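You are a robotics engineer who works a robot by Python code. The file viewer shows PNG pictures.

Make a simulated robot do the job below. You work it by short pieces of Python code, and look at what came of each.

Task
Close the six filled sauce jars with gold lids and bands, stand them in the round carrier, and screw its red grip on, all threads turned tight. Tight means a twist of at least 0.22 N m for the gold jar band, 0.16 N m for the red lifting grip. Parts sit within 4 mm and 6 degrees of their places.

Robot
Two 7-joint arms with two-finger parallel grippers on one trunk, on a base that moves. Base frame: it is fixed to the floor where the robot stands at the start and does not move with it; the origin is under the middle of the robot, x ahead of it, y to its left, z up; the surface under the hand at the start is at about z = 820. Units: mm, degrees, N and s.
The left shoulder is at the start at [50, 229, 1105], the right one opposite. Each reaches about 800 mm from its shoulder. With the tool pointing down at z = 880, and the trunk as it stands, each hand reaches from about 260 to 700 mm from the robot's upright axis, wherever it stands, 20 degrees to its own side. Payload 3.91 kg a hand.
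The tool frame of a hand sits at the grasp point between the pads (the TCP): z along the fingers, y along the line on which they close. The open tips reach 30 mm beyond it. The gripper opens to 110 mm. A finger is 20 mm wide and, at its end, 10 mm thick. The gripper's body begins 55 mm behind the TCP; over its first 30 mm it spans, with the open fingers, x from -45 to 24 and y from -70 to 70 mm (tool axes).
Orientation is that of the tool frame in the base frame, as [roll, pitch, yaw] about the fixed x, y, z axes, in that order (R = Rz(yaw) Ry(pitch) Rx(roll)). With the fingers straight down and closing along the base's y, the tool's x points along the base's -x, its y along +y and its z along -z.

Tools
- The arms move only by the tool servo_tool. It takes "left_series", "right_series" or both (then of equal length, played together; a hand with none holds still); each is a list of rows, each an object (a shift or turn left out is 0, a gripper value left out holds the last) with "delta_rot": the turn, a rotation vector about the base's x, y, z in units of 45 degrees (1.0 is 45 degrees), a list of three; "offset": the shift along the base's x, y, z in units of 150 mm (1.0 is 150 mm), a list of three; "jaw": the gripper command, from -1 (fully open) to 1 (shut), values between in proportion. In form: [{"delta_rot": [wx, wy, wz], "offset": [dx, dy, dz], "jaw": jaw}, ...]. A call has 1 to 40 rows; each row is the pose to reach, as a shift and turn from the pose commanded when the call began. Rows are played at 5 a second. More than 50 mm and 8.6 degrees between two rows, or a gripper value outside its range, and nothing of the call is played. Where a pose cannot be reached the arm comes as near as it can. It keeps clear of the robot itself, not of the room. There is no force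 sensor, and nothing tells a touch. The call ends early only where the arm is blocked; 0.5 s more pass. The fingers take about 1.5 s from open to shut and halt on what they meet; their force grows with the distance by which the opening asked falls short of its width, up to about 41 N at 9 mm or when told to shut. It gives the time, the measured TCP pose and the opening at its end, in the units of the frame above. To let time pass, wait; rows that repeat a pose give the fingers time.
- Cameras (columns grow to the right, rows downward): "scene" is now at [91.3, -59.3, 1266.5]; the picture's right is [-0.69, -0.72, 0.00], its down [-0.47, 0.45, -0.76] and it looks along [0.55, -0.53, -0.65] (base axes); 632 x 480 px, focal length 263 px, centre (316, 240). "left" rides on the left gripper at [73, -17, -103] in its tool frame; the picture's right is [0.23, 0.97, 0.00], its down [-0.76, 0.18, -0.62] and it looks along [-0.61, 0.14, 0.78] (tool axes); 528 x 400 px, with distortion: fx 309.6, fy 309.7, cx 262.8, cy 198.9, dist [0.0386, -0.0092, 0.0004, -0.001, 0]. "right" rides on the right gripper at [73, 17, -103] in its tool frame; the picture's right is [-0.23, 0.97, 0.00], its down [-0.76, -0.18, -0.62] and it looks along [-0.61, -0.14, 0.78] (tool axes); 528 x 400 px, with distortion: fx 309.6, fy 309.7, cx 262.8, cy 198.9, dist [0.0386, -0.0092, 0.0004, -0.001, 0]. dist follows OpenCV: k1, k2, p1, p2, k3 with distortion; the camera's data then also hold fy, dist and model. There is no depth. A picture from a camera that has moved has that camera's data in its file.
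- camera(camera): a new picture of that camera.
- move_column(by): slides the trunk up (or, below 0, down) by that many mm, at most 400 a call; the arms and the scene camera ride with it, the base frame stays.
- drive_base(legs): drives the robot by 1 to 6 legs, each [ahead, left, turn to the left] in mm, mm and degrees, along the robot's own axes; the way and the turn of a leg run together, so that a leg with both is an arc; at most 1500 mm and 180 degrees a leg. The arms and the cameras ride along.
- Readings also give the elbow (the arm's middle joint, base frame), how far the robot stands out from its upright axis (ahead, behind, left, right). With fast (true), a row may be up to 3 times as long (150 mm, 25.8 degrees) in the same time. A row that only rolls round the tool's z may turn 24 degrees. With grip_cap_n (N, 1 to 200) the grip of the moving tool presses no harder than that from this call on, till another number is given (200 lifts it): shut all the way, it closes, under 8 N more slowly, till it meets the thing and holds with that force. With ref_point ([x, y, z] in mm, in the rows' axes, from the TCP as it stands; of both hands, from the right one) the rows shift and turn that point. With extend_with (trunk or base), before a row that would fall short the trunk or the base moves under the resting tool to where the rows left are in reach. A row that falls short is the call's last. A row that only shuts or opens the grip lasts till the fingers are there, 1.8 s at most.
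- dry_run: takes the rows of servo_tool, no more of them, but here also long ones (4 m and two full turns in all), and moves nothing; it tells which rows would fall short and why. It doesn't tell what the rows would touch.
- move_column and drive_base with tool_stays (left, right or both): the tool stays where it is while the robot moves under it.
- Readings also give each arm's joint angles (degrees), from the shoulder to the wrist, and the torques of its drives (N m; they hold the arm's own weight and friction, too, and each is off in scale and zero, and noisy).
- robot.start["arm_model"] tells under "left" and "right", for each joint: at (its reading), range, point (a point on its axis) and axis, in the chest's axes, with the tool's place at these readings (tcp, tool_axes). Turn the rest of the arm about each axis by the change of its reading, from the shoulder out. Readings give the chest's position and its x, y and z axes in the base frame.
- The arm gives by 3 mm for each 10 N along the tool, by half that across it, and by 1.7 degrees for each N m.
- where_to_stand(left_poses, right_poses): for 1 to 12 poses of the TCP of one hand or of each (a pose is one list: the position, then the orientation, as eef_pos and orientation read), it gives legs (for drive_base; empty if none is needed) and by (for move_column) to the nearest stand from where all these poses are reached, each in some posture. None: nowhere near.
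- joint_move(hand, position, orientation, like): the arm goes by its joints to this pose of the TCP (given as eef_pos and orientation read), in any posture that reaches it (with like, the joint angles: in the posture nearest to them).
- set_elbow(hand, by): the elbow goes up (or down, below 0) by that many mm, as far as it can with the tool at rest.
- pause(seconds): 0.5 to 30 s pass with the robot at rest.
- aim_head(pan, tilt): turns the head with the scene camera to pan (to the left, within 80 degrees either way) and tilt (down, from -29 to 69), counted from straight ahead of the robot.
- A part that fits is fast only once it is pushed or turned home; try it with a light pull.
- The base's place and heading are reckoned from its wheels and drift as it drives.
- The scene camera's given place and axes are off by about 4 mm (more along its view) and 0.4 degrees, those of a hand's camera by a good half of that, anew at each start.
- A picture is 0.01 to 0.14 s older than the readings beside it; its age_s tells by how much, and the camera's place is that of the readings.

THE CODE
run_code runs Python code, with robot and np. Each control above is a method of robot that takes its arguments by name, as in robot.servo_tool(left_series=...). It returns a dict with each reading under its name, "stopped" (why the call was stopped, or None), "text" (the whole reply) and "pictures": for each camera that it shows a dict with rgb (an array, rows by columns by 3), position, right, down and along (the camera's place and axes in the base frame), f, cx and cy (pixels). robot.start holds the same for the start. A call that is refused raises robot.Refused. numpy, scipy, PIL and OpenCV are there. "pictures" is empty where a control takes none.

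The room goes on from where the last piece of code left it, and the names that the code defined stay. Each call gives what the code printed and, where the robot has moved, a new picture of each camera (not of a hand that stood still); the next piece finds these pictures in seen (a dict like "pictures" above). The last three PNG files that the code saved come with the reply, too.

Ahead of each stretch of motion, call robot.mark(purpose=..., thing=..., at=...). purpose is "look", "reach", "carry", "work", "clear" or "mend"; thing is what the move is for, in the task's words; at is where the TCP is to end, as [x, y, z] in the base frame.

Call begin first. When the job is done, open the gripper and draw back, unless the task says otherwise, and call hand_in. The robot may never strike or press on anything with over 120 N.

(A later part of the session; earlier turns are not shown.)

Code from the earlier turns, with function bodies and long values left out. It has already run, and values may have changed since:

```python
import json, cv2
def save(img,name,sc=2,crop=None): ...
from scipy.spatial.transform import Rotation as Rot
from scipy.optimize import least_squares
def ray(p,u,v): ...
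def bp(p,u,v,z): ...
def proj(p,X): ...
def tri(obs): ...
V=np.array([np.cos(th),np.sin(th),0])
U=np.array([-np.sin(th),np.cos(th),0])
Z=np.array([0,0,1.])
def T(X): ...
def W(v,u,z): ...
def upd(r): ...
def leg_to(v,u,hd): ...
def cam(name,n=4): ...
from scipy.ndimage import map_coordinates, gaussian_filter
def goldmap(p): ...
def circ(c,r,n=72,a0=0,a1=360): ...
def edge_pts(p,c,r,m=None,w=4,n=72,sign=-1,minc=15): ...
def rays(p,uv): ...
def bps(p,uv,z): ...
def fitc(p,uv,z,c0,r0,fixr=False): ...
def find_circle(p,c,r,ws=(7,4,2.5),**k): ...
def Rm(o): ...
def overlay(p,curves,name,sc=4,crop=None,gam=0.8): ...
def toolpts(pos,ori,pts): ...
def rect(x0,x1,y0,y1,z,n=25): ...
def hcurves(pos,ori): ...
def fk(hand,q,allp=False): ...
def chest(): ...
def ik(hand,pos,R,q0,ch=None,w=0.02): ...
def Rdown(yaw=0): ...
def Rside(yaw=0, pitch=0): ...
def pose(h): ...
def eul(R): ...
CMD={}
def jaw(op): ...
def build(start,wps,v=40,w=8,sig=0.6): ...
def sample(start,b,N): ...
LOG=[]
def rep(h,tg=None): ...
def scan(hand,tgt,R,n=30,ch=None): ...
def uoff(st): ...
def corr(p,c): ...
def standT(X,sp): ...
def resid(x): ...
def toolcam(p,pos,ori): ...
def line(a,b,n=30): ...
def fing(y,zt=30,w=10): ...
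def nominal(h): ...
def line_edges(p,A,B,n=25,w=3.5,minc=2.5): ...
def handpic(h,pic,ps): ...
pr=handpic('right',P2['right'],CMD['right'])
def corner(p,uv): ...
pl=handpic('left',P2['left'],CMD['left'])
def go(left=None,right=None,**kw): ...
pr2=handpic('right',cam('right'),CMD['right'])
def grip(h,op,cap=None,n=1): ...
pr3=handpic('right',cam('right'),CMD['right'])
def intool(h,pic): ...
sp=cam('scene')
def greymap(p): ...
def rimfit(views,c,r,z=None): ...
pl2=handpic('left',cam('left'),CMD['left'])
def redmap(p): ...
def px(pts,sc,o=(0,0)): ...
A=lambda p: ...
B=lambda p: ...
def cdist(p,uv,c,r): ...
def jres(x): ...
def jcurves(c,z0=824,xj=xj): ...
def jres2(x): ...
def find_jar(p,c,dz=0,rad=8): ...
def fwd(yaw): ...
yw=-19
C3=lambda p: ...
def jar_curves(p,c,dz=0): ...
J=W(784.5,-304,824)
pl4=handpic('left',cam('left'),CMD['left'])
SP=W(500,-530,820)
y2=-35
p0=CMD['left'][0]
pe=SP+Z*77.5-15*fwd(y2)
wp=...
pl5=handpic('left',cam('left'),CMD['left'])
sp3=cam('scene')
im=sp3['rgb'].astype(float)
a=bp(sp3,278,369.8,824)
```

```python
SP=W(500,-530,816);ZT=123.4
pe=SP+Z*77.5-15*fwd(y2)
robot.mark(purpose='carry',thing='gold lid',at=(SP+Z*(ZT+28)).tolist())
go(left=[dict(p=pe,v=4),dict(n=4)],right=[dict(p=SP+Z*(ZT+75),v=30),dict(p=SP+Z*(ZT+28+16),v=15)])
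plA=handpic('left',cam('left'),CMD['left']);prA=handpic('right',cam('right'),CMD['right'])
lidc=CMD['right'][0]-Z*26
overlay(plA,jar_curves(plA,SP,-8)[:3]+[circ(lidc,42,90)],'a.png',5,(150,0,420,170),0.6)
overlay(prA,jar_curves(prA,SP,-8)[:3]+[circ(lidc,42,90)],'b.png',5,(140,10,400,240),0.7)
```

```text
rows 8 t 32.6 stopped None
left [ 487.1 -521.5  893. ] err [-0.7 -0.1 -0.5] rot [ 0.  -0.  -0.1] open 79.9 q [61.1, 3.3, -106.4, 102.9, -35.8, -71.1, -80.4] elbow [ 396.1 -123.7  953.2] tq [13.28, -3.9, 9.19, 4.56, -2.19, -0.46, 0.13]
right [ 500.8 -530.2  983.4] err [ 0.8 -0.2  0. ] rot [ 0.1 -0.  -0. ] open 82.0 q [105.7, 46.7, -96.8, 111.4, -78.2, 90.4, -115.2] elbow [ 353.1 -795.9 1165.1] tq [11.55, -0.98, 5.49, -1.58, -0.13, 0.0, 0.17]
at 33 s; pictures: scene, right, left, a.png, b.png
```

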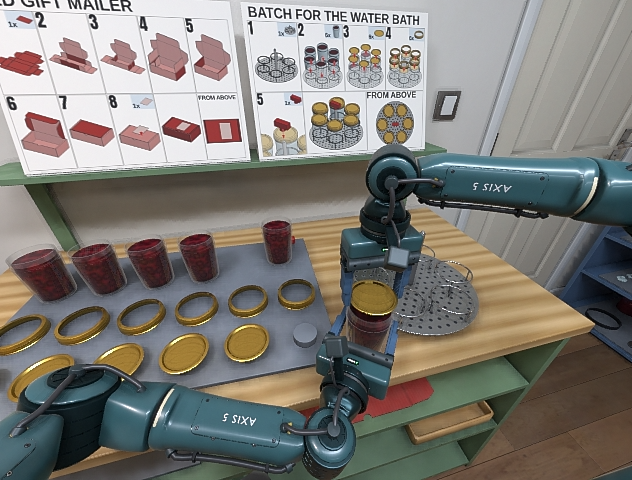

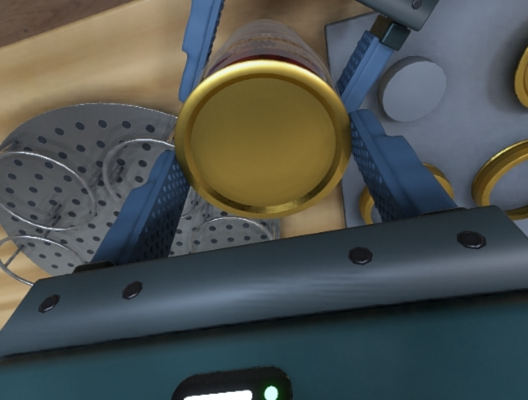

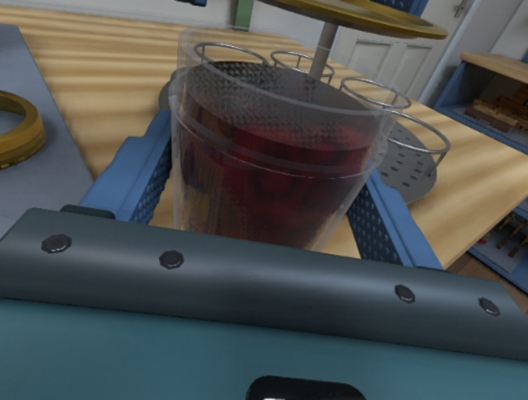

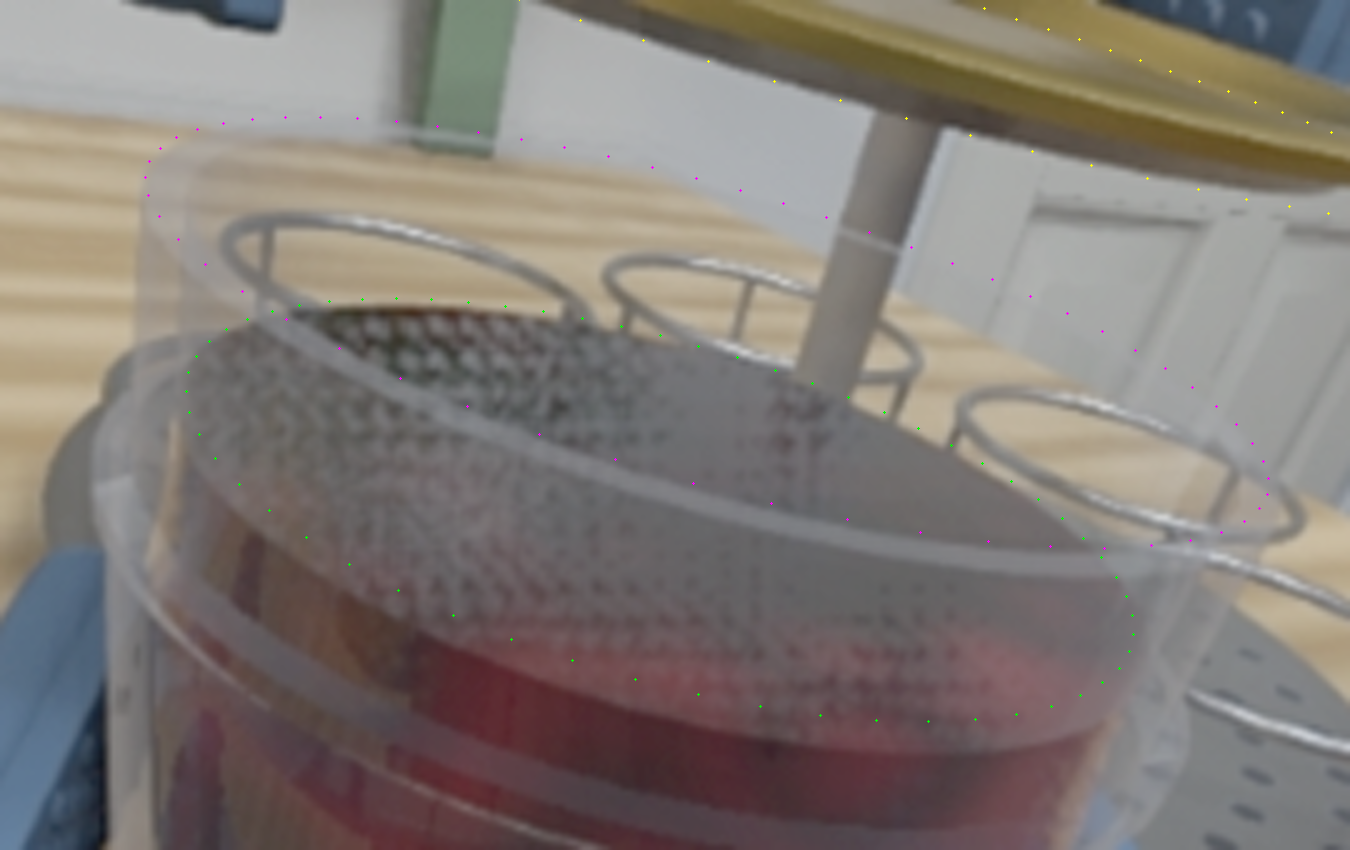

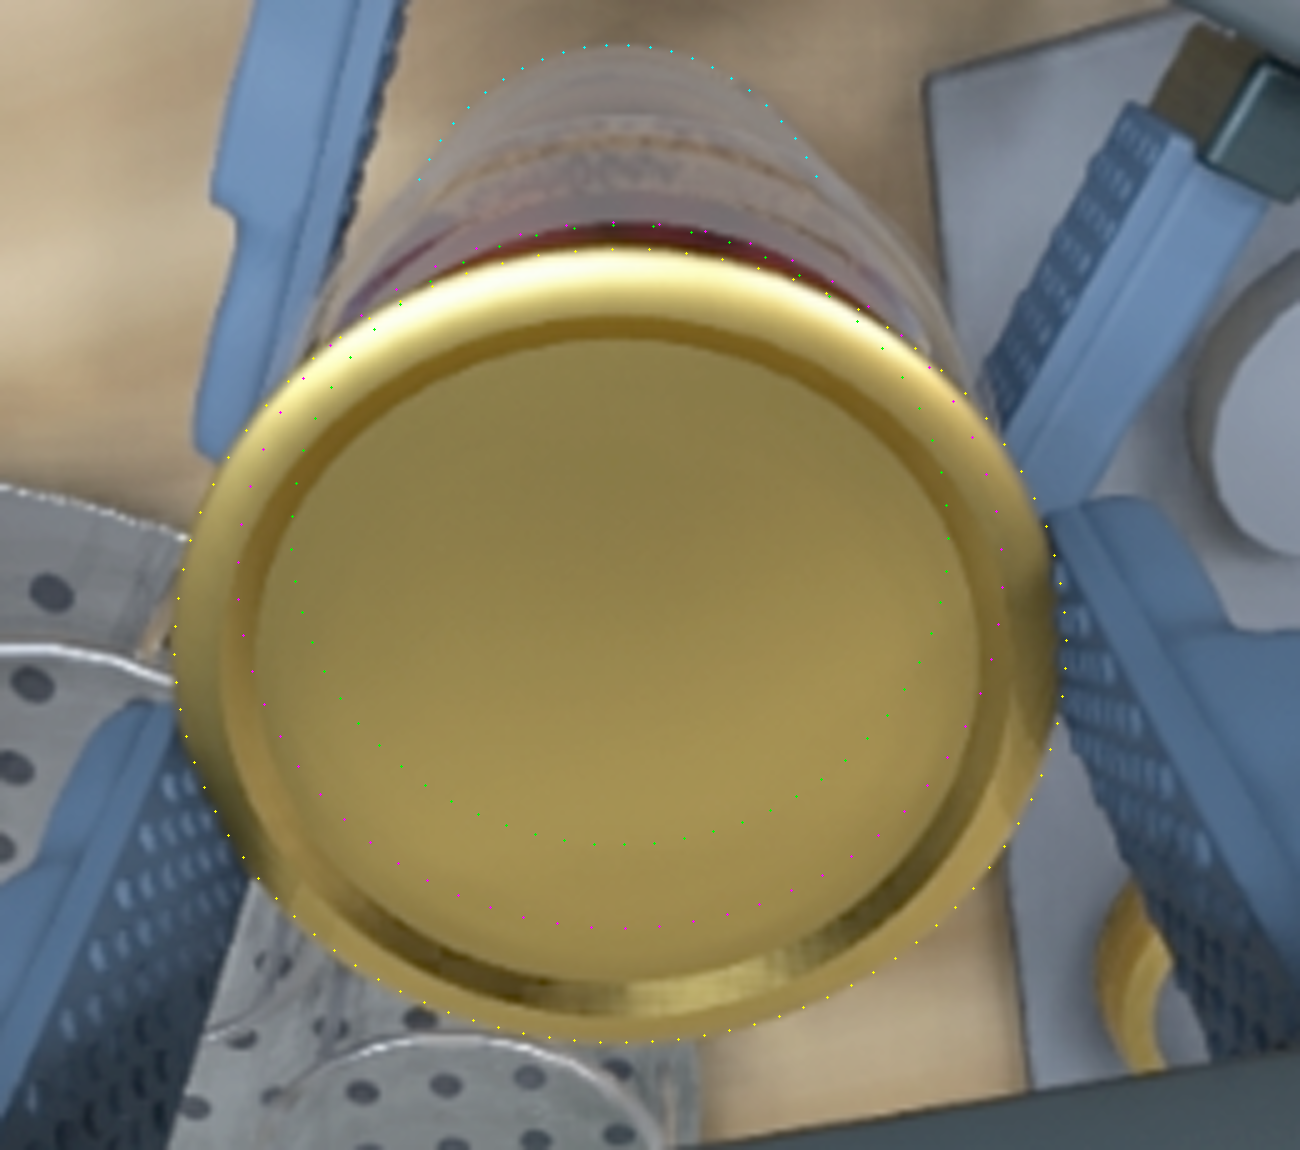

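```python
def ortho(p,v0,v1,u0,u1,z,st=1.):
    vv,uu=np.meshgrid(np.arange(v0,v1,st),np.arange(u0,u1,st),indexing='ij')
    X=vv[...,None]*V+uu[...,None]*U+z*Z;q=proj(p,X.reshape(-1,3))
    return np.stack([map_coordinates(p['rgb'][...,c].astype(float),q.T[::-1],order=1).reshape(vv.shape) for c in range(3)],-1)
def ncc(a,b):
    a=np.log(a.mean(-1));b=np.log(b.mean(-1));a=a-gaussian_filter(a,8);b=b-gaussian_filter(b,8);return (a*b).sum()/np.sqrt((a*a).sum()*(b*b).sum())
for nm,pa,pb,reg in (('pr-pr3',pr,pr3,(570,660,-530,-492)),('pl2-pl',pl2,pl,(930,1020,-560,-500)),('pr-plA',pr,plA,(590,680,-510,-488)),('pl2-plA',pl2,plA,(780,950,-540,-495)),('pr-pr2',pr,pr2,(470,530,-560,-495))):
    zs=np.arange(806,826,.5);sc_=[ncc(ortho(pa,*reg,z),ortho(pb,*reg,z)) for z in zs];print(nm,zs[np.argmax(sc_)],round(max(sc_),3))
overlay(plA,[circ(lidc,42,180),circ(lidc-Z*3,38,180)],'a.png',6,(220,0,470,70),0.6)
```

```text
pr-pr3 813.5 0.469
pl2-pl 814.0 0.096
pr-plA 822.5 0.29
pl2-plA 820.0 0.313
pr-pr2 806.0 nan
at 33 s; pictures: a.png
```

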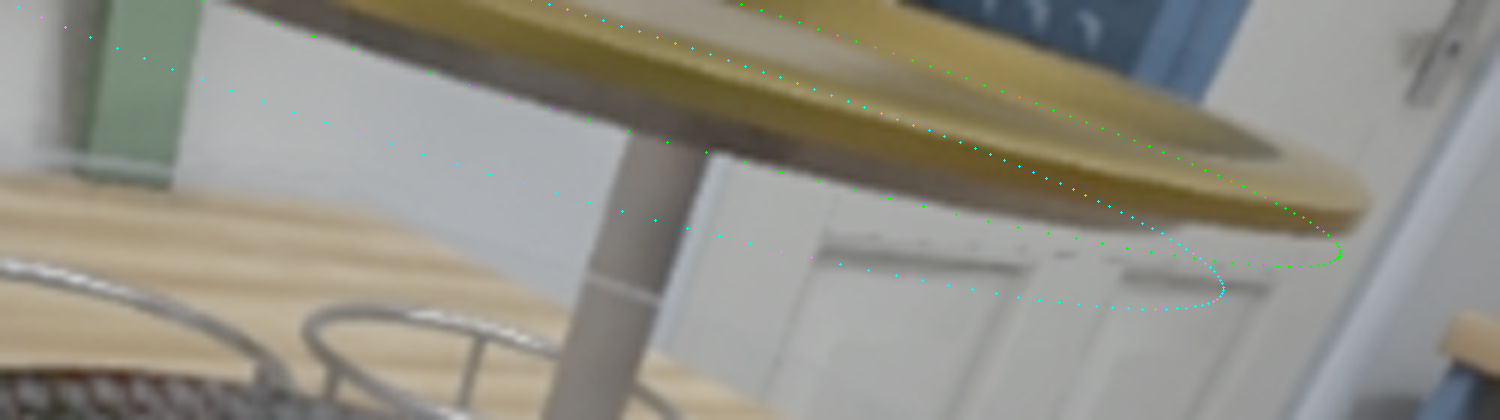

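```python
for r_,nm in ((LOG[3],'pl2'),(LOG[4],'pl3'),(LOG[6],'pl4'),(LOG[7],'pl5'),(LOG[8],'plA')):
    q=r_['pictures']['left'];p=globals()[nm];print(nm,T(np.array(q['position'])-p['position']),np.degrees(np.cross(p['along'],q['along'])).round(2))
go(left=[dict(p=CMD['left'][0]-Z*1.5,v=2)],right=[dict(p=CMD['right'][0]-Z*13,v=6)])
plA=handpic('left',cam('left'),CMD['left']);prA=handpic('right',cam('right'),CMD['right'])
lidc=CMD['right'][0]-Z*26
overlay(plA,jar_curves(plA,SP,-10)[:3]+[circ(lidc,42,90)],'a.png',6,(160,0,425,150),0.6)
```

```text
Traceback (most recent call last):
  File "code36", line 3, in <module>
    q=r_['pictures']['left'];p=globals()[nm];print(nm,T(np.array(q['position'])-p['position']),np.degrees(np.cross(p['along'],q['along'])).round(2))
      ~~~~~~~~~~~~~~^^^^^^^^
KeyError: 'left'
at 33 s; pictures: none, as the robot has not moved
```

```python
go(left=[dict(p=CMD['left'][0]-Z*1.5,v=2)],right=[dict(p=CMD['right'][0]-Z*13,v=6)])
def hp(h,n=4):
    raw=cam(h,n);q=handpic(h,raw,CMD[h]);q['hand']=h;q['given']=(T(np.array(raw['position'])-q['position']),np.degrees(np.cross(q['along'],raw['along'])).round(2));return q
plA=hp('left');prA=hp('right');print(plA['given'],prA['given'])
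lidc=CMD['right'][0]-Z*26
overlay(plA,jar_curves(plA,SP,-10)[:3]+[circ(lidc,42,90)],'a.png',6,(160,0,425,150),0.6)
```

```text
rows 5 t 33.9 stopped None
left [ 487.5 -521.5  892.9] err [-0.2 -0.1  0.9] rot [-0.  -0.1 -0. ] open 79.9 q [61.0, 3.3, -106.4, 102.7, -35.9, -71.0, -80.3] elbow [ 396.1 -123.7  953.2] tq [11.72, -3.69, 7.81, 3.8, -1.6, -0.21, 0.08]
right [ 499.7 -530.5  969.9] err [-0.3 -0.5 -0.5] rot [ 0.1 -0.1 -0. ] open 82.0 q [104.4, 46.8, -97.4, 111.9, -79.7, 89.2, -114.9] elbow [ 357.2 -792.7 1161.6] tq [11.29, -0.69, 5.37, -1.0, -0.2, -0.02, 0.24]
(array([ 0.1, -0.9,  0.5]), array([ 0.01,  0.01, -0.  ])) (array([ 0.3,  0.6, -0.3]), array([ 0.03, -0.04,  0.04]))
at 34 s; pictures: scene, right, left, a.png
```

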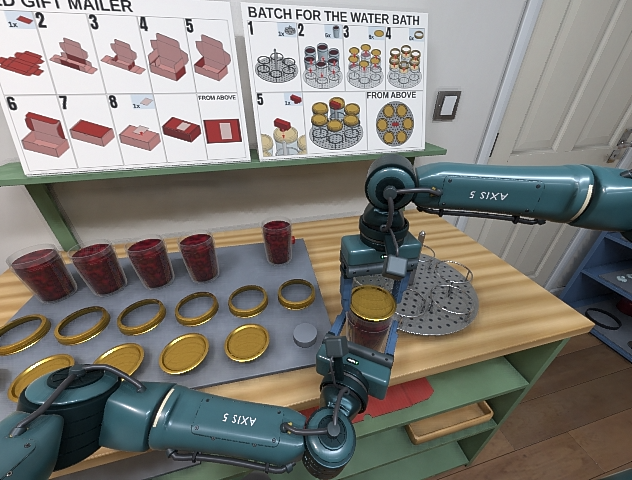

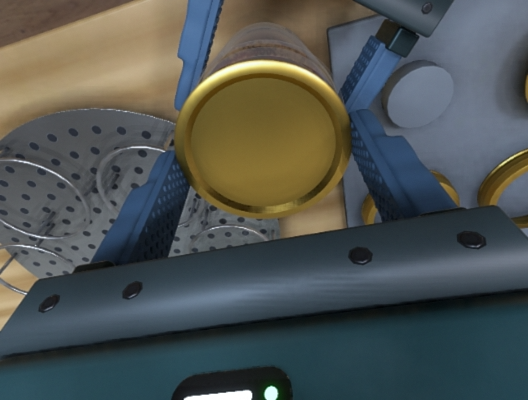

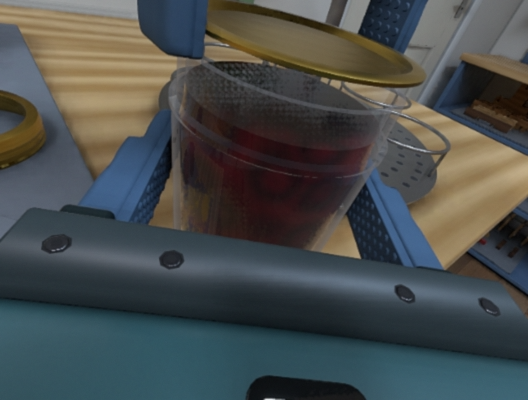

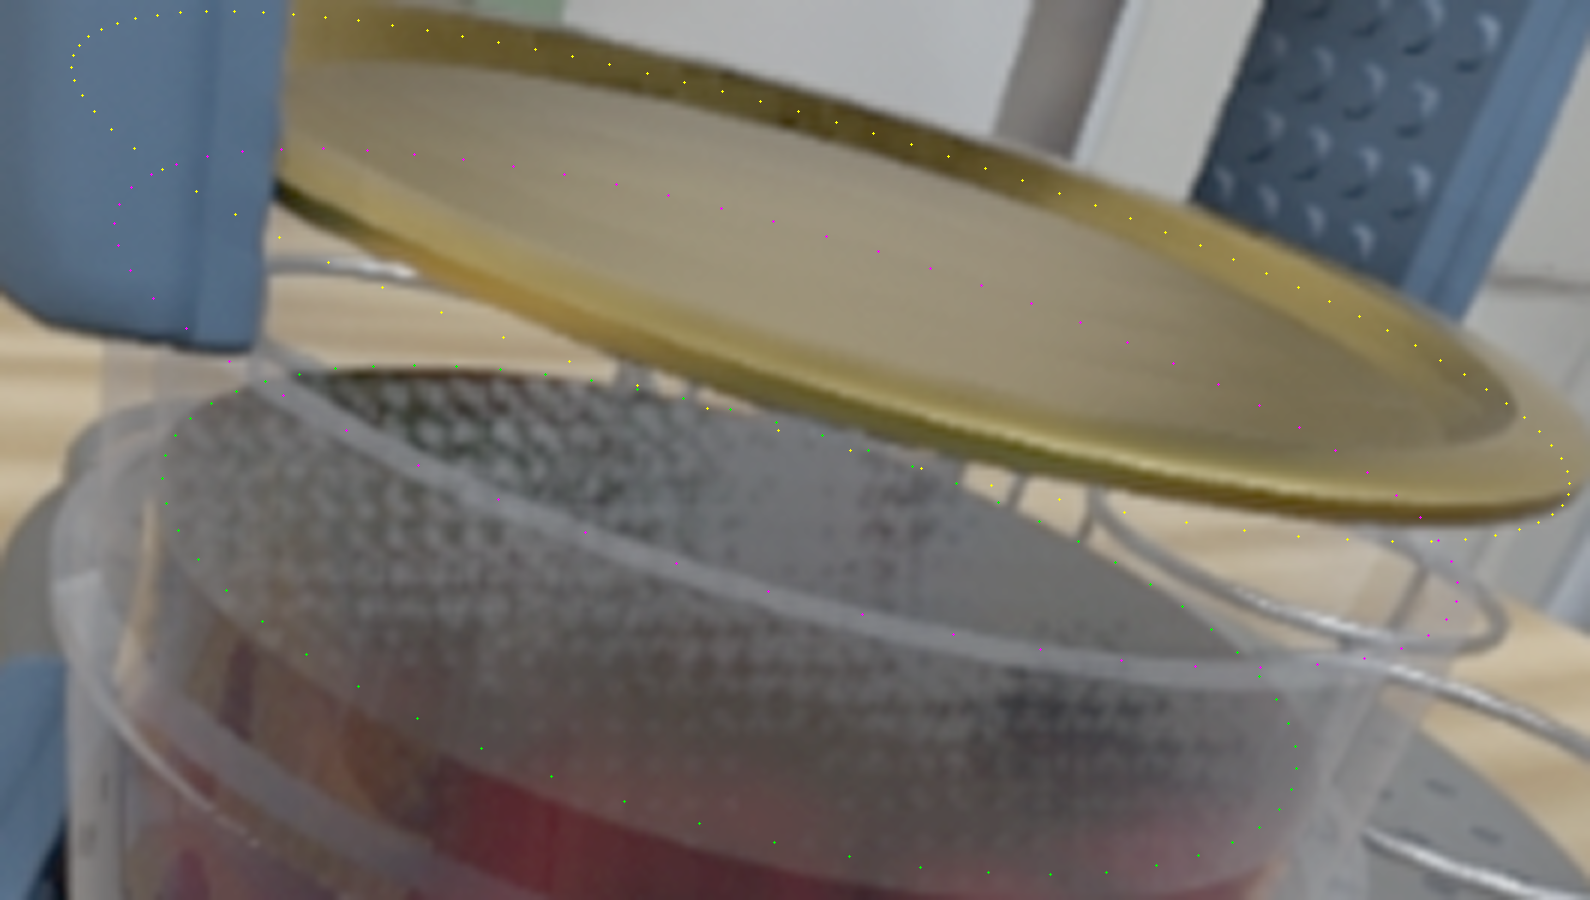

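```python
E=lambda p:px(p,6,(160,0))
far=E([(400,5),(600,34),(800,80),(1000,138),(1200,208),(1400,295),(1500,355),(1570,410)])
near=E([(280,200),(400,268),(550,340),(700,395),(1000,472),(1200,508),(1400,526),(1500,522),(1560,505)])
f=lambda x:np.r_[cdist(plA,far,x[:3]+Z*x[3],41.3),cdist(plA,near,x[:3]-Z*x[3],42),(x[3]-1)*2]
o=least_squares(f,np.r_[lidc,1.]);print('lid',T(o.x[:3]),o.x[3],o.fun.round(1),'kin',T(lidc))
ro=E([(260,375),(400,465),(600,560),(800,625),(1000,670),(1200,690),(1350,680)]);ri=E([(300,362),(450,468),(600,532),(800,600),(1000,645),(1200,660)])
# far edge and sides of the rim from the picture before the lid came
ro4=px([(533,110),(560,85),(630,73),(750,83),(900,117),(1050,170),(1150,222),(1205,270),(1218,305)],3)
so4=px([(557,240),(580,203),(660,183),(780,190),(900,220),(1020,270),(1110,330),(620,322),(700,372),(800,410),(900,436),(1000,448),(1080,440)],3)
ron4=px([(600,193),(700,246),(800,285),(900,314),(1000,334),(1100,342),(1170,335)],3)
t4=intool('left',pl4);t4w=dict(pl4)
def f(x): return np.r_[cdist(pl4,np.r_[ro4,ron4],np.r_[x[:2],x[2]],x[3]),cdist(pl4,so4,np.r_[x[:2],x[4]],x[5])]
for rfix in (39.5,40.,40.5,41.):
    o=least_squares(lambda y:f(np.r_[y[:3],rfix,y[3:]]),np.r_[J[:2],947,934,36]);cj=np.r_[o.x[:3]];d=cj-(J+Z*78-15*fwd(yw))
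    print(rfix,'in hand',(Rside(yw).T@d).round(2),o.x[3:].round(2),np.abs(o.fun).mean().round(2))
    o=least_squares(lambda y:np.r_[cdist(plA,ro,y[:3],rfix),cdist(plA,ri,y[:3],y[3]),(y[:2]-(CMD['left'][0]+Rside(y2)@(Rside(yw).T@d))[:2])*2],np.r_[SP[:2],938,37]);print('    now',T(o.x[:3]),o.x[3].round(2),np.abs(o.fun).mean().round(2))
```

```text
lid [ 502.8 -535.5  944.6] 1.0843492051137278 [-0.9 -0.1  0.2  0.4  0.3  0.2 -0.4  0.4 -0.7  0.   1.2  1.3 -0.  -0.7
 -1.  -0.7  0.5  0.2] kin [ 500.  -530.   944.4]
39.5 in hand [4.593e+01 3.000e-02 1.169e+01] [935.38  36.28] 0.49
    now [ 496.9 -529.   937.7] 36.49 1.16
40.0 in hand [45.59  0.26 13.14] [934.89  36.74] 0.49
    now [ 498.  -530.   937.3] 36.95 1.16
40.5 in hand [45.25  0.49 14.59] [934.39  37.2 ] 0.49
    now [ 499.  -531.1  937. ] 37.41 1.16
41.0 in hand [44.92  0.72 16.04] [933.9   37.66] 0.49
    now [ 500.1 -532.1  936.6] 37.87 1.16
at 34 s; pictures: none, as the robot has not moved
```

```python
def tp(h,pts,d=0): return CMD[h][0]+d+np.array(pts,float)@CMD[h][1].T
def ldist(p,uv,A,B):
    n=np.cross(A-p['position'],B-p['position']);n/=np.linalg.norm(n);return rays(p,uv)@n*309.6
ho=41.0;w_=9.6
def f(d):
    return np.r_[ldist(plA,E([(288,10),(275,170),(260,330)]),*tp('right',[[w_,ho,0],[w_,ho,30]],d)),
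      ldist(plA,E([(1263,5),(1192,200)]),*tp('right',[[-w_,-ho,0],[-w_,-ho,30]],d)),
      ldist(plA,E([(1527,20),(1404,280)]),*tp('right',[[w_,-ho,0],[w_,-ho,30]],d)),
      (proj(plA,tp('right',[[w_,ho,30]],d))[0]-E([(256,351)])[0]),
      .5*cdist(plA,far,lidc+d+Z*1,41.3),.5*cdist(plA,near,lidc+d-Z*1,42)]
o=least_squares(f,np.zeros(3));print(T(o.x),o.fun.round(1))
hl=39.95
overlay(prA,[tp('left',fing(hl,30,9.6)),tp('left',fing(-hl,30,9.6))]+jar_curves(prA,SP,-10),'a.png',6,(165,0,425,130),0.8)
overlay(plA,[tp('right',fing(ho,30,9.6)),tp('right',fing(-ho,30,9.6)),tp('right',fing(ho,30,9.6),o.x),tp('right',fing(-ho,30,9.6),o.x),circ(lidc+o.x,42,90)],'b.png',5,(130,0,440,120),0.6)
```

```text
[-0.3  0.1  1. ] [ 0.7  0.3  0.2 -0.3 -0.8 -0.1  0.4  1.1 -6.5 -1.  -0.2  0.1  0.2  0.3
  0.3  0.1  0.4 -2.9 -2.2 -1.3 -1.  -1.4 -1.5 -1.5 -1.2 -0.5]
at 34 s; pictures: a.png, b.png
```

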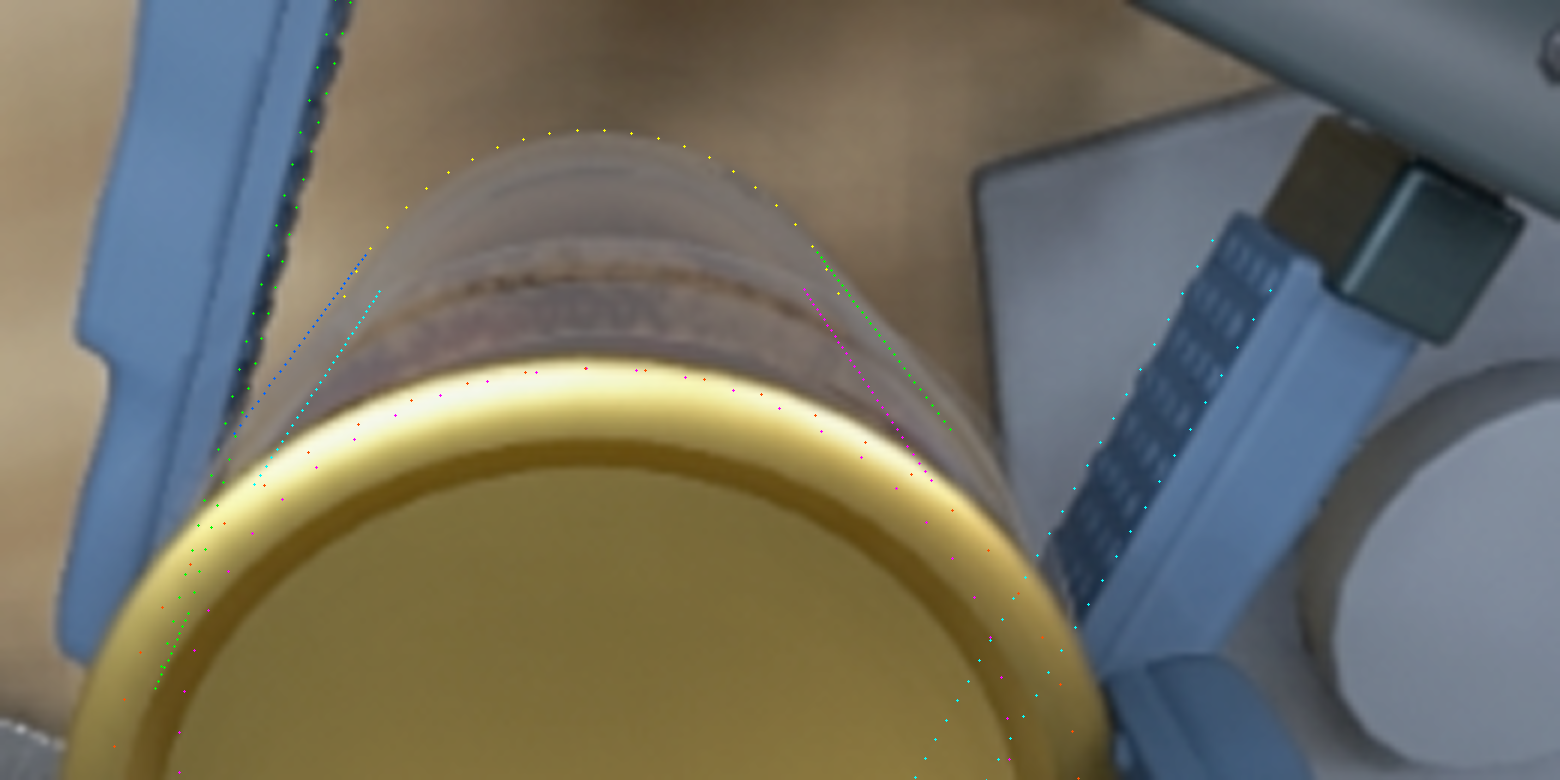

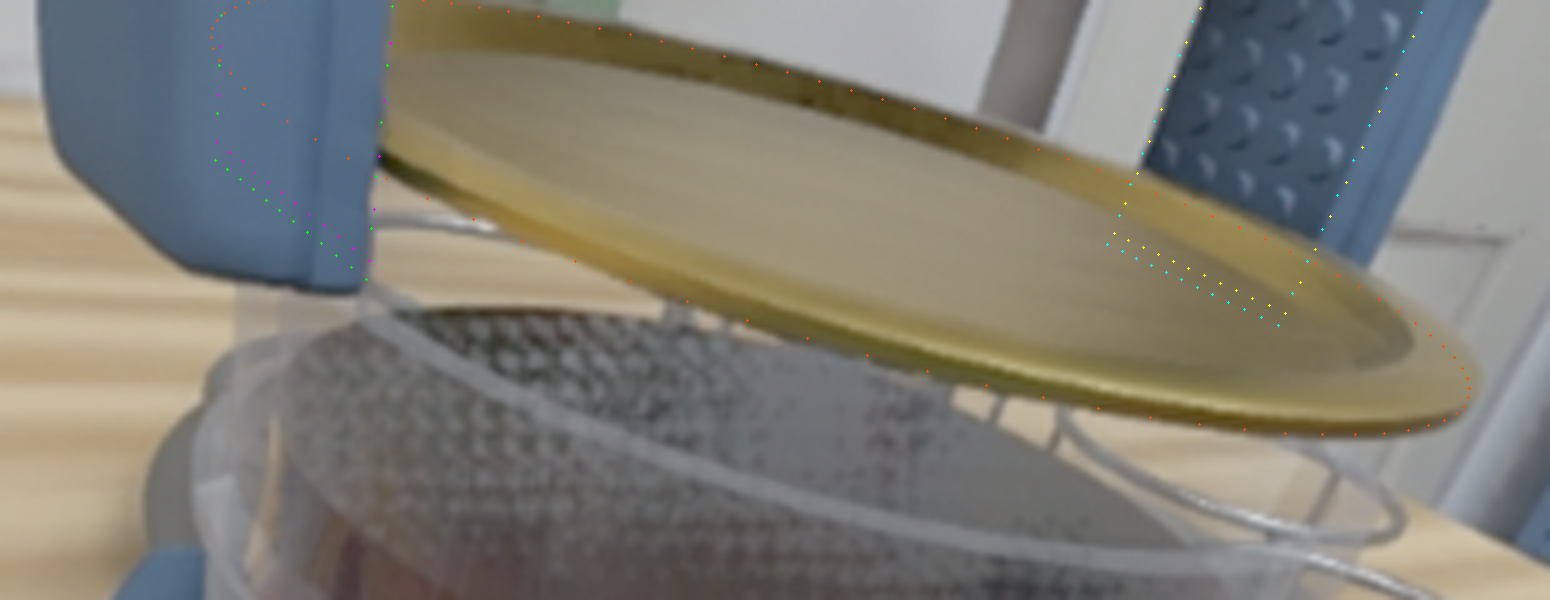

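```python
def go(left=None,right=None,dry=False,show=True,sig=0.6,pre=None,post=None,**kw):
    B={};S0={}
    for h,w in (('left',left),('right',right)):
        if w is None: continue
        S0[h]=CMD[h];B[h]=build(S0[h],w,sig=sig)
    N=int(np.ceil(max(b[3] for b in B.values())-1e-6))
    ser={h:sample(S0[h],B[h],N) for h in B}
    if pre:
        for h in ser: ser[h]=[{'jaw':jaw(pre[h])} if h in pre else {}]+ser[h]
    if post:
        for h in ser:
            last={k:v for k,v in ser[h][-1].items() if k!='jaw'};ser[h]=ser[h]+[dict(last),dict(last,jaw=jaw(post[h])) if h in post else dict(last)]
    args={h+'_series':v for h,v in ser.items()}
    if dry:
        r=robot.dry_run(**args);print(N,r['text']);return r
    r=upd(robot.servo_tool(**args,**kw));LOG.append(r)
    for h in B: CMD[h]=B[h][4]
    if show or r['stopped']:
        print('rows',N,'t',r['clock'],'stopped',r['stopped'])
        for h in B: rep(h,B[h][4])
    if r['stopped']: raise RuntimeError(r['text'])
    return r
go(right=[dict(p=W(499.2,-529.5,965),v=3)])
plB=hp('left',2)
BD=W(657,-417,845)
robot.mark(purpose='reach',thing='gold jar band',at=(BD+Z*15).tolist())
go(right=[dict(p=W(499.2,-529.5,995),v=15,op=100),dict(p=W(600,-460,990),v=35),dict(p=BD+Z*85,v=30)],pre={'right':96})
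plC=hp('left');prB=hp('right')
save(np.concatenate([plB['rgb'][0:150,140:440],plC['rgb'][0:150,140:440]],0),'a.png',4)
for z in(843,845,847):
    res=find_circle(prB,np.r_[BD[:2],z],36,sign=1,minc=5);r2=find_circle(pr,np.r_[BD[:2],z],36,sign=1,minc=5);print(T(res[0]),res[1].round(2),res[2].round(2),T(r2[0]),r2[1].round(2))
overlay(prB,[circ(res[0]*[1,1,0]+Z*845,36.3),circ(res[0]*[1,1,0]+Z*843,45),circ(res[0]*[1,1,0]+Z*824,45)],'b.png',7,(170,0,370,190))
```

```text
rows 4 t 34.9 stopped None
right [ 500.5 -529.9  968.9] err [ 1.3 -0.4  3.9] rot [ 0.5 -0.4 -0. ] open 82.0 q [104.0, 47.1, -97.3, 112.1, -80.0, 88.6, -114.9] elbow [ 352.7 -793.8 1160.1] tq [7.69, -1.9, 3.46, -0.88, -0.21, -0.09, 0.21]
rows 11 t 37.9 stopped None
right [ 657.3 -416.8  929.9] err [ 0.3  0.2 -0.1] rot [ 0.1  0.2 -0. ] open 100.2 q [95.7, 11.6, -98.2, 58.9, -81.5, 86.9, -132.7] elbow [ 438.5 -621.2 1135. ] tq [16.41, 0.88, 4.76, -1.29, -0.21, -0.03, 0.27]
[ 659.5 -416.8  843. ] 36.9 0.08 [ 660.8 -417.3  843. ] 36.73
[ 658.7 -416.6  845. ] 36.52 0.08 [ 659.1 -417.2  845. ] 36.41
[ 658.  -416.4  847. ] 36.13 0.08 [ 657.4 -417.   847. ] 36.08
at 38 s; pictures: scene, right, left, a.png, b.png
```

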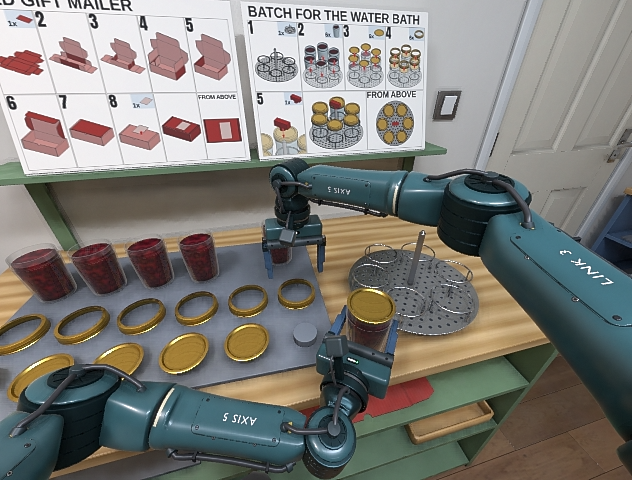

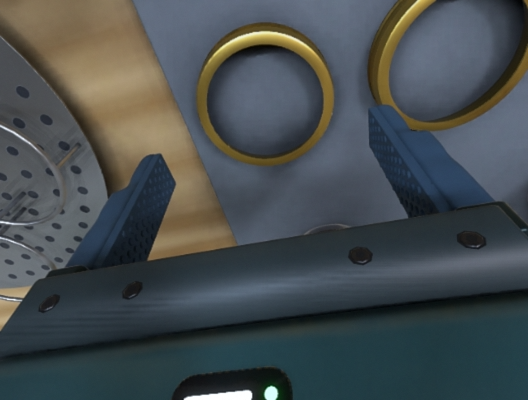

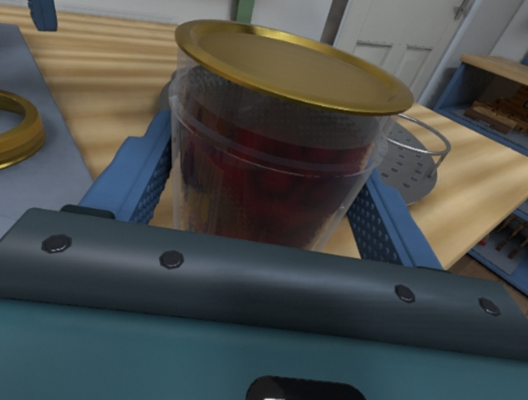

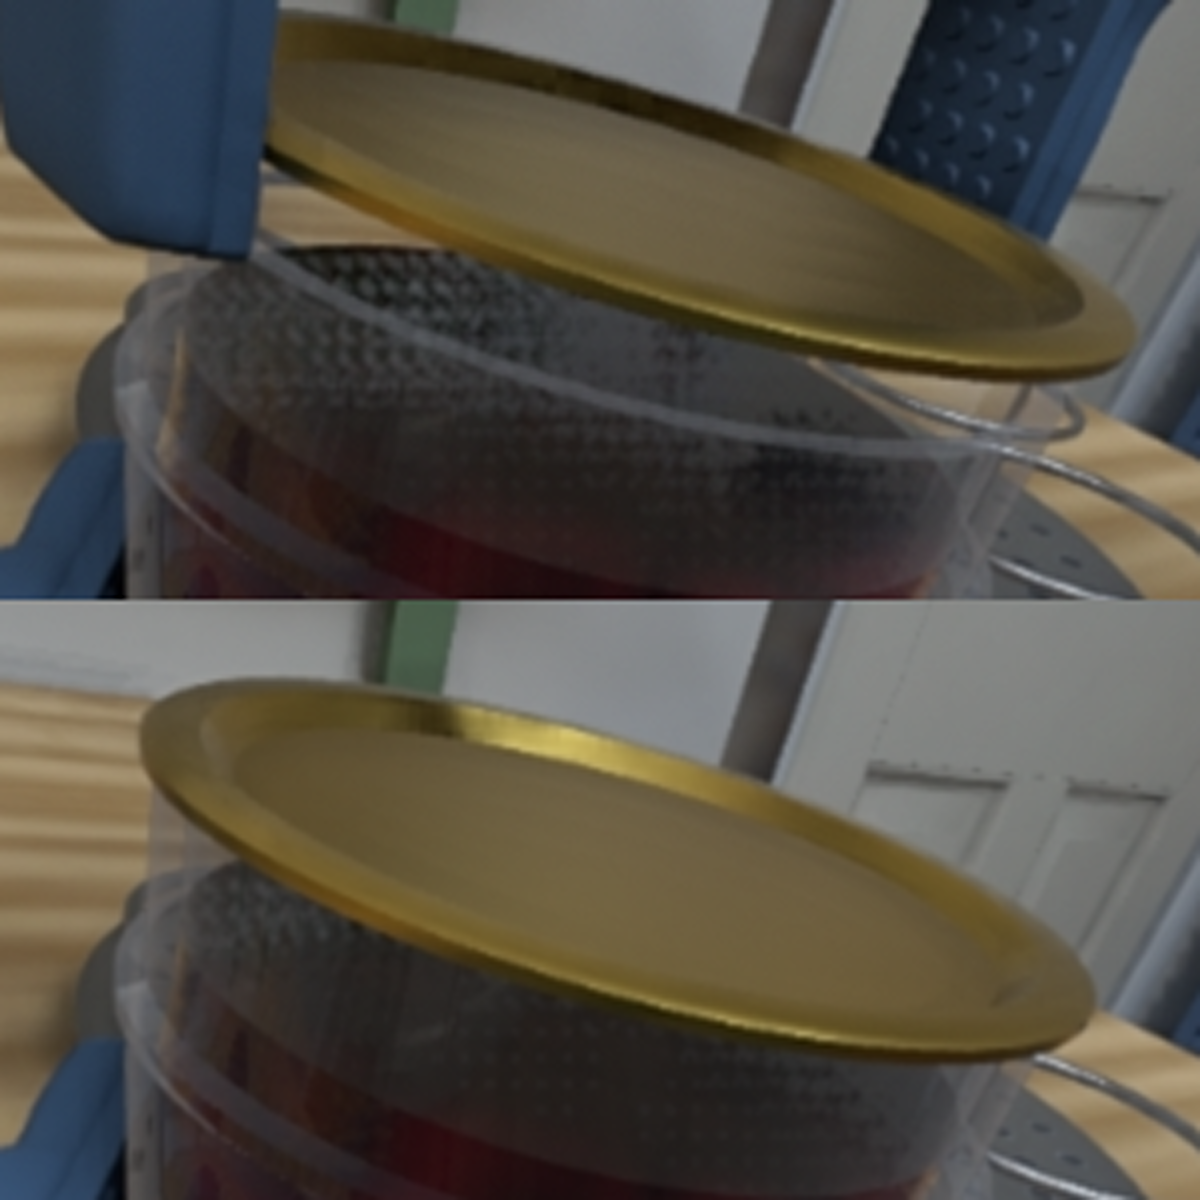

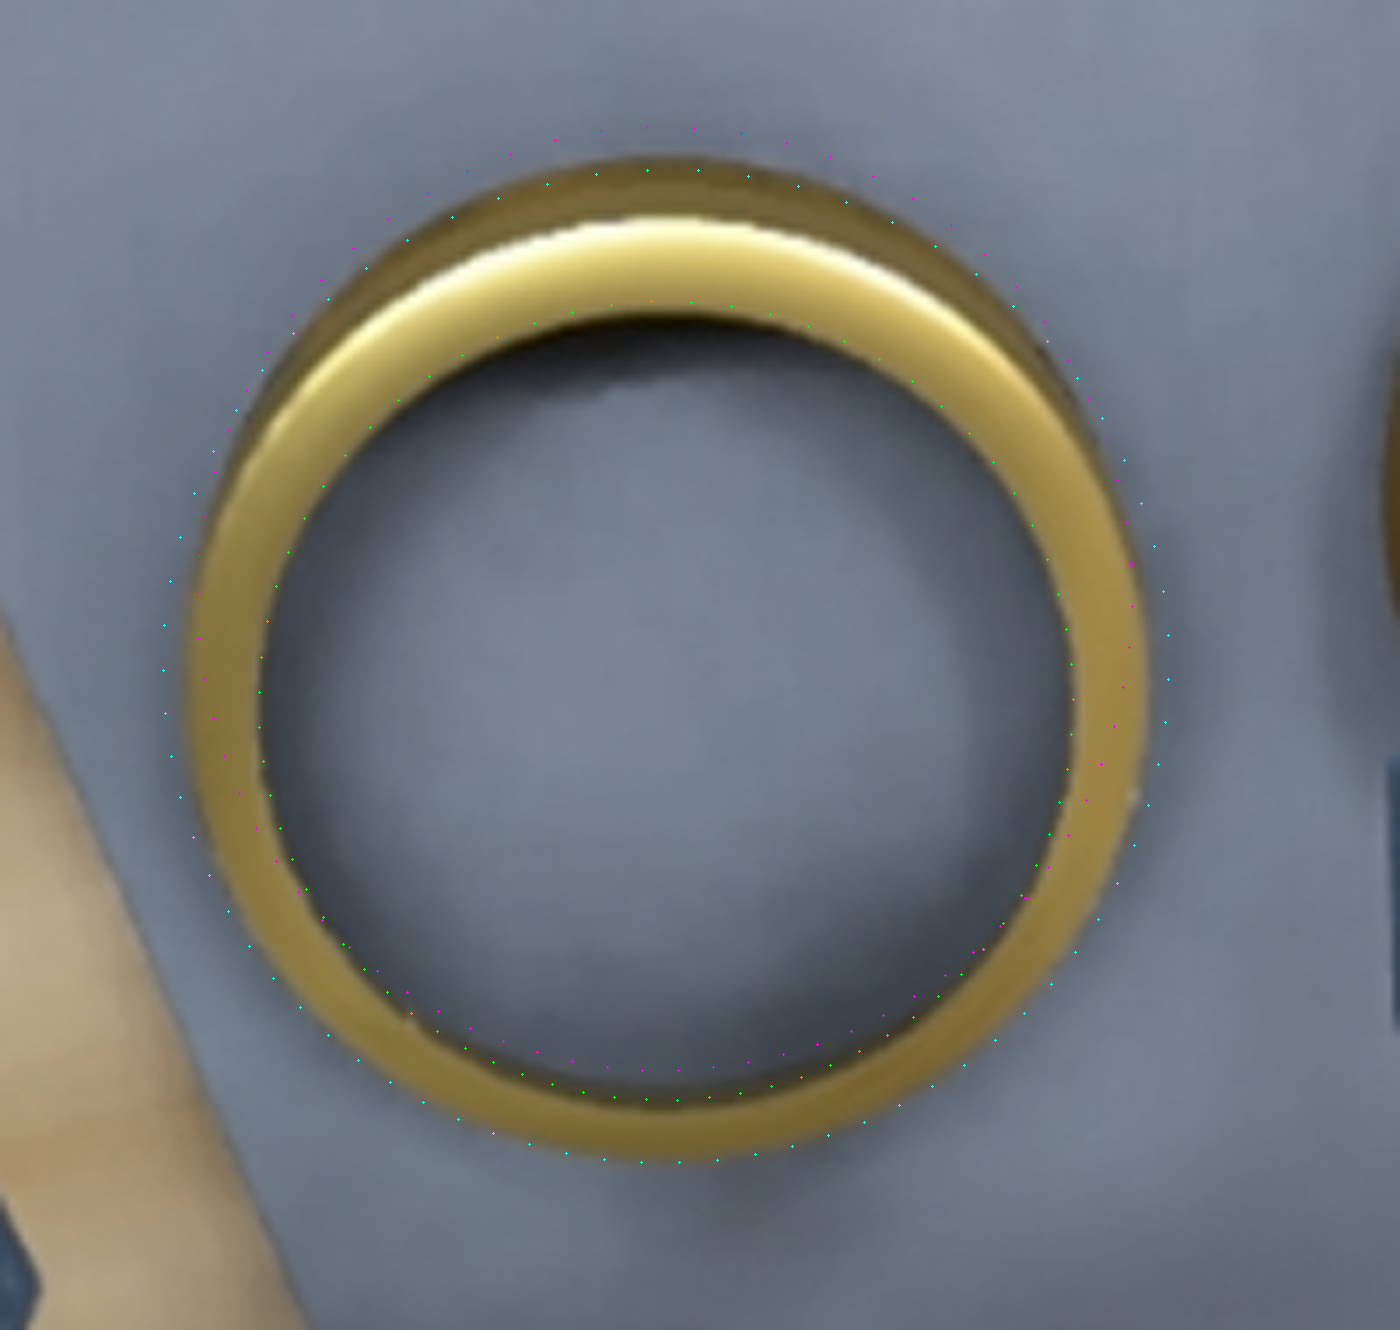

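```python
def hull_edges(p,c,spec,w=3,minc=4,n=120):
    """outer outline of stacked circles spec=[(dz,r)], edge points by gold/brightness change"""
    pts=np.concatenate([proj(p,circ(np.array(c)+Z*dz,r,180)) for dz,r in spec]).astype(np.float32)
    h=cv2.convexHull(pts)[:,0].astype(float);h=np.r_[h,h[:1]];sl=np.r_[0,np.cumsum(np.linalg.norm(np.diff(h,axis=0),axis=1))]
    t=np.linspace(0,sl[-1],n,endpoint=False);q=np.stack([np.interp(t,sl,h[:,0]),np.interp(t,sl,h[:,1])],1)
    tg=np.roll(q,-1,0)-np.roll(q,1,0);nr=np.stack([tg[:,1],-tg[:,0]],1);nr/=np.linalg.norm(nr,axis=1)[:,None];nr*=np.sign(((q-q.mean(0))*nr).sum(1))[:,None]
    im=p['rgb'].astype(float);m=100*((im[...,0]+im[...,1])/2-im[...,2])/((im[...,0]+im[...,1])/2+im[...,2]+20);ts=np.arange(-w,w+.01,.25);out=[]
    for a,b in zip(q,nr):
        pp=a+ts[:,None]*b
        if pp.min()<1 or pp[:,0].max()>m.shape[1]-2 or pp[:,1].max()>m.shape[0]-2: continue
        g=-np.gradient(gaussian_filter(map_coordinates(m,pp.T[::-1],order=1),2.5),.25);i=g.argmax()
        if i<2 or i>len(ts)-3 or g[i]<minc: continue
        out.append(a+(ts[i]+.25*(g[i-1]-g[i+1])/(2*(g[i-1]-2*g[i]+g[i+1])))*b)
    return np.array(out).reshape(-1,2)
def hull_res(p,uv,c,spec,tilt=None):
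    R=np.eye(3) if tilt is None else Rot.from_rotvec(np.radians([tilt[0],tilt[1],0])).as_matrix()
    pts=np.concatenate([proj(p,np.array(c)+circ(Z*dz,r,240)@R.T) for dz,r in spec])
    from scipy.spatial import ConvexHull
    eq=ConvexHull(pts).equations;return (uv@eq[:,:2].T+eq[:,2]).max(1)
def fit_hull(p,c,spec,free=(0,1),ws=(5,2.5),**k):
    c=np.array(c,float);free=list(free)
    for w in ws:
        uv=hull_edges(p,c,spec,w=w,**k)
        def f(x):
            cc=c.copy();cc[free]=x;return hull_res(p,uv,cc,spec)
        o=least_squares(f,c[free],loss='cauchy',f_scale=.4,diff_step=None,x_scale=1,method='trf');c[free]=o.x
    return c,float(np.median(np.abs(o.fun))),uv
c=W(658.5,-416.8,824);xs=np.array([43.3,43.,19.5])
vs=[prB,pr,pr3]
for it in range(2):
    spec=[(0.5,xs[0]),(xs[2],xs[1])];UV=[hull_edges(p,c,spec,w=4 if it==0 else 2.5) for p in vs]
    f=lambda x:np.concatenate([hull_res(p,uv,np.r_[x[:2],824],[(0.5,x[2]),(x[4],x[3])]) for p,uv in zip(vs,UV)])
    o=least_squares(f,np.r_[c[:2],xs],loss='cauchy',f_scale=.3);c=np.r_[o.x[:2],824];xs=o.x[2:]
print(T(c),xs.round(2),np.median(np.abs(o.fun)),[len(u) for u in UV])
BSPEC=[(0.5,xs[0]),(xs[2],xs[1])]
for p in vs: r_=fit_hull(p,c,BSPEC);print(T(r_[0]),r_[1])
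LSPEC=[(-0.8,42),(0.8,41.5)]
r_=fit_hull(plC,W(499,-530,940),LSPEC,free=(0,1,2),minc=2);print('lid',T(r_[0]),r_[1],len(r_[2]))
overlay(plC,[circ(r_[0]-Z*.8,42,120),circ(r_[0]+Z*.8,41.5,120)],'a.png',6,(160,0,425,150),0.6)
overlay(prB,[circ(c+Z*a,b,120) for a,b in BSPEC],'b.png',7,(170,0,370,190))
```

```text
[ 661.7 -417.3  824. ] [44.97 44.64 13.03] 0.215950408795905 [120, 110, 120]
[ 660.3 -416.9  824. ] 0.3053012120332852
[ 662.3 -417.4  824. ] 0.4617514316418543
[ 662.2 -417.4  824. ] 0.14260538420121804
lid [ 501.1 -532.4  937.5] 0.2897565286389536 119
at 38 s; pictures: a.png, b.png
```

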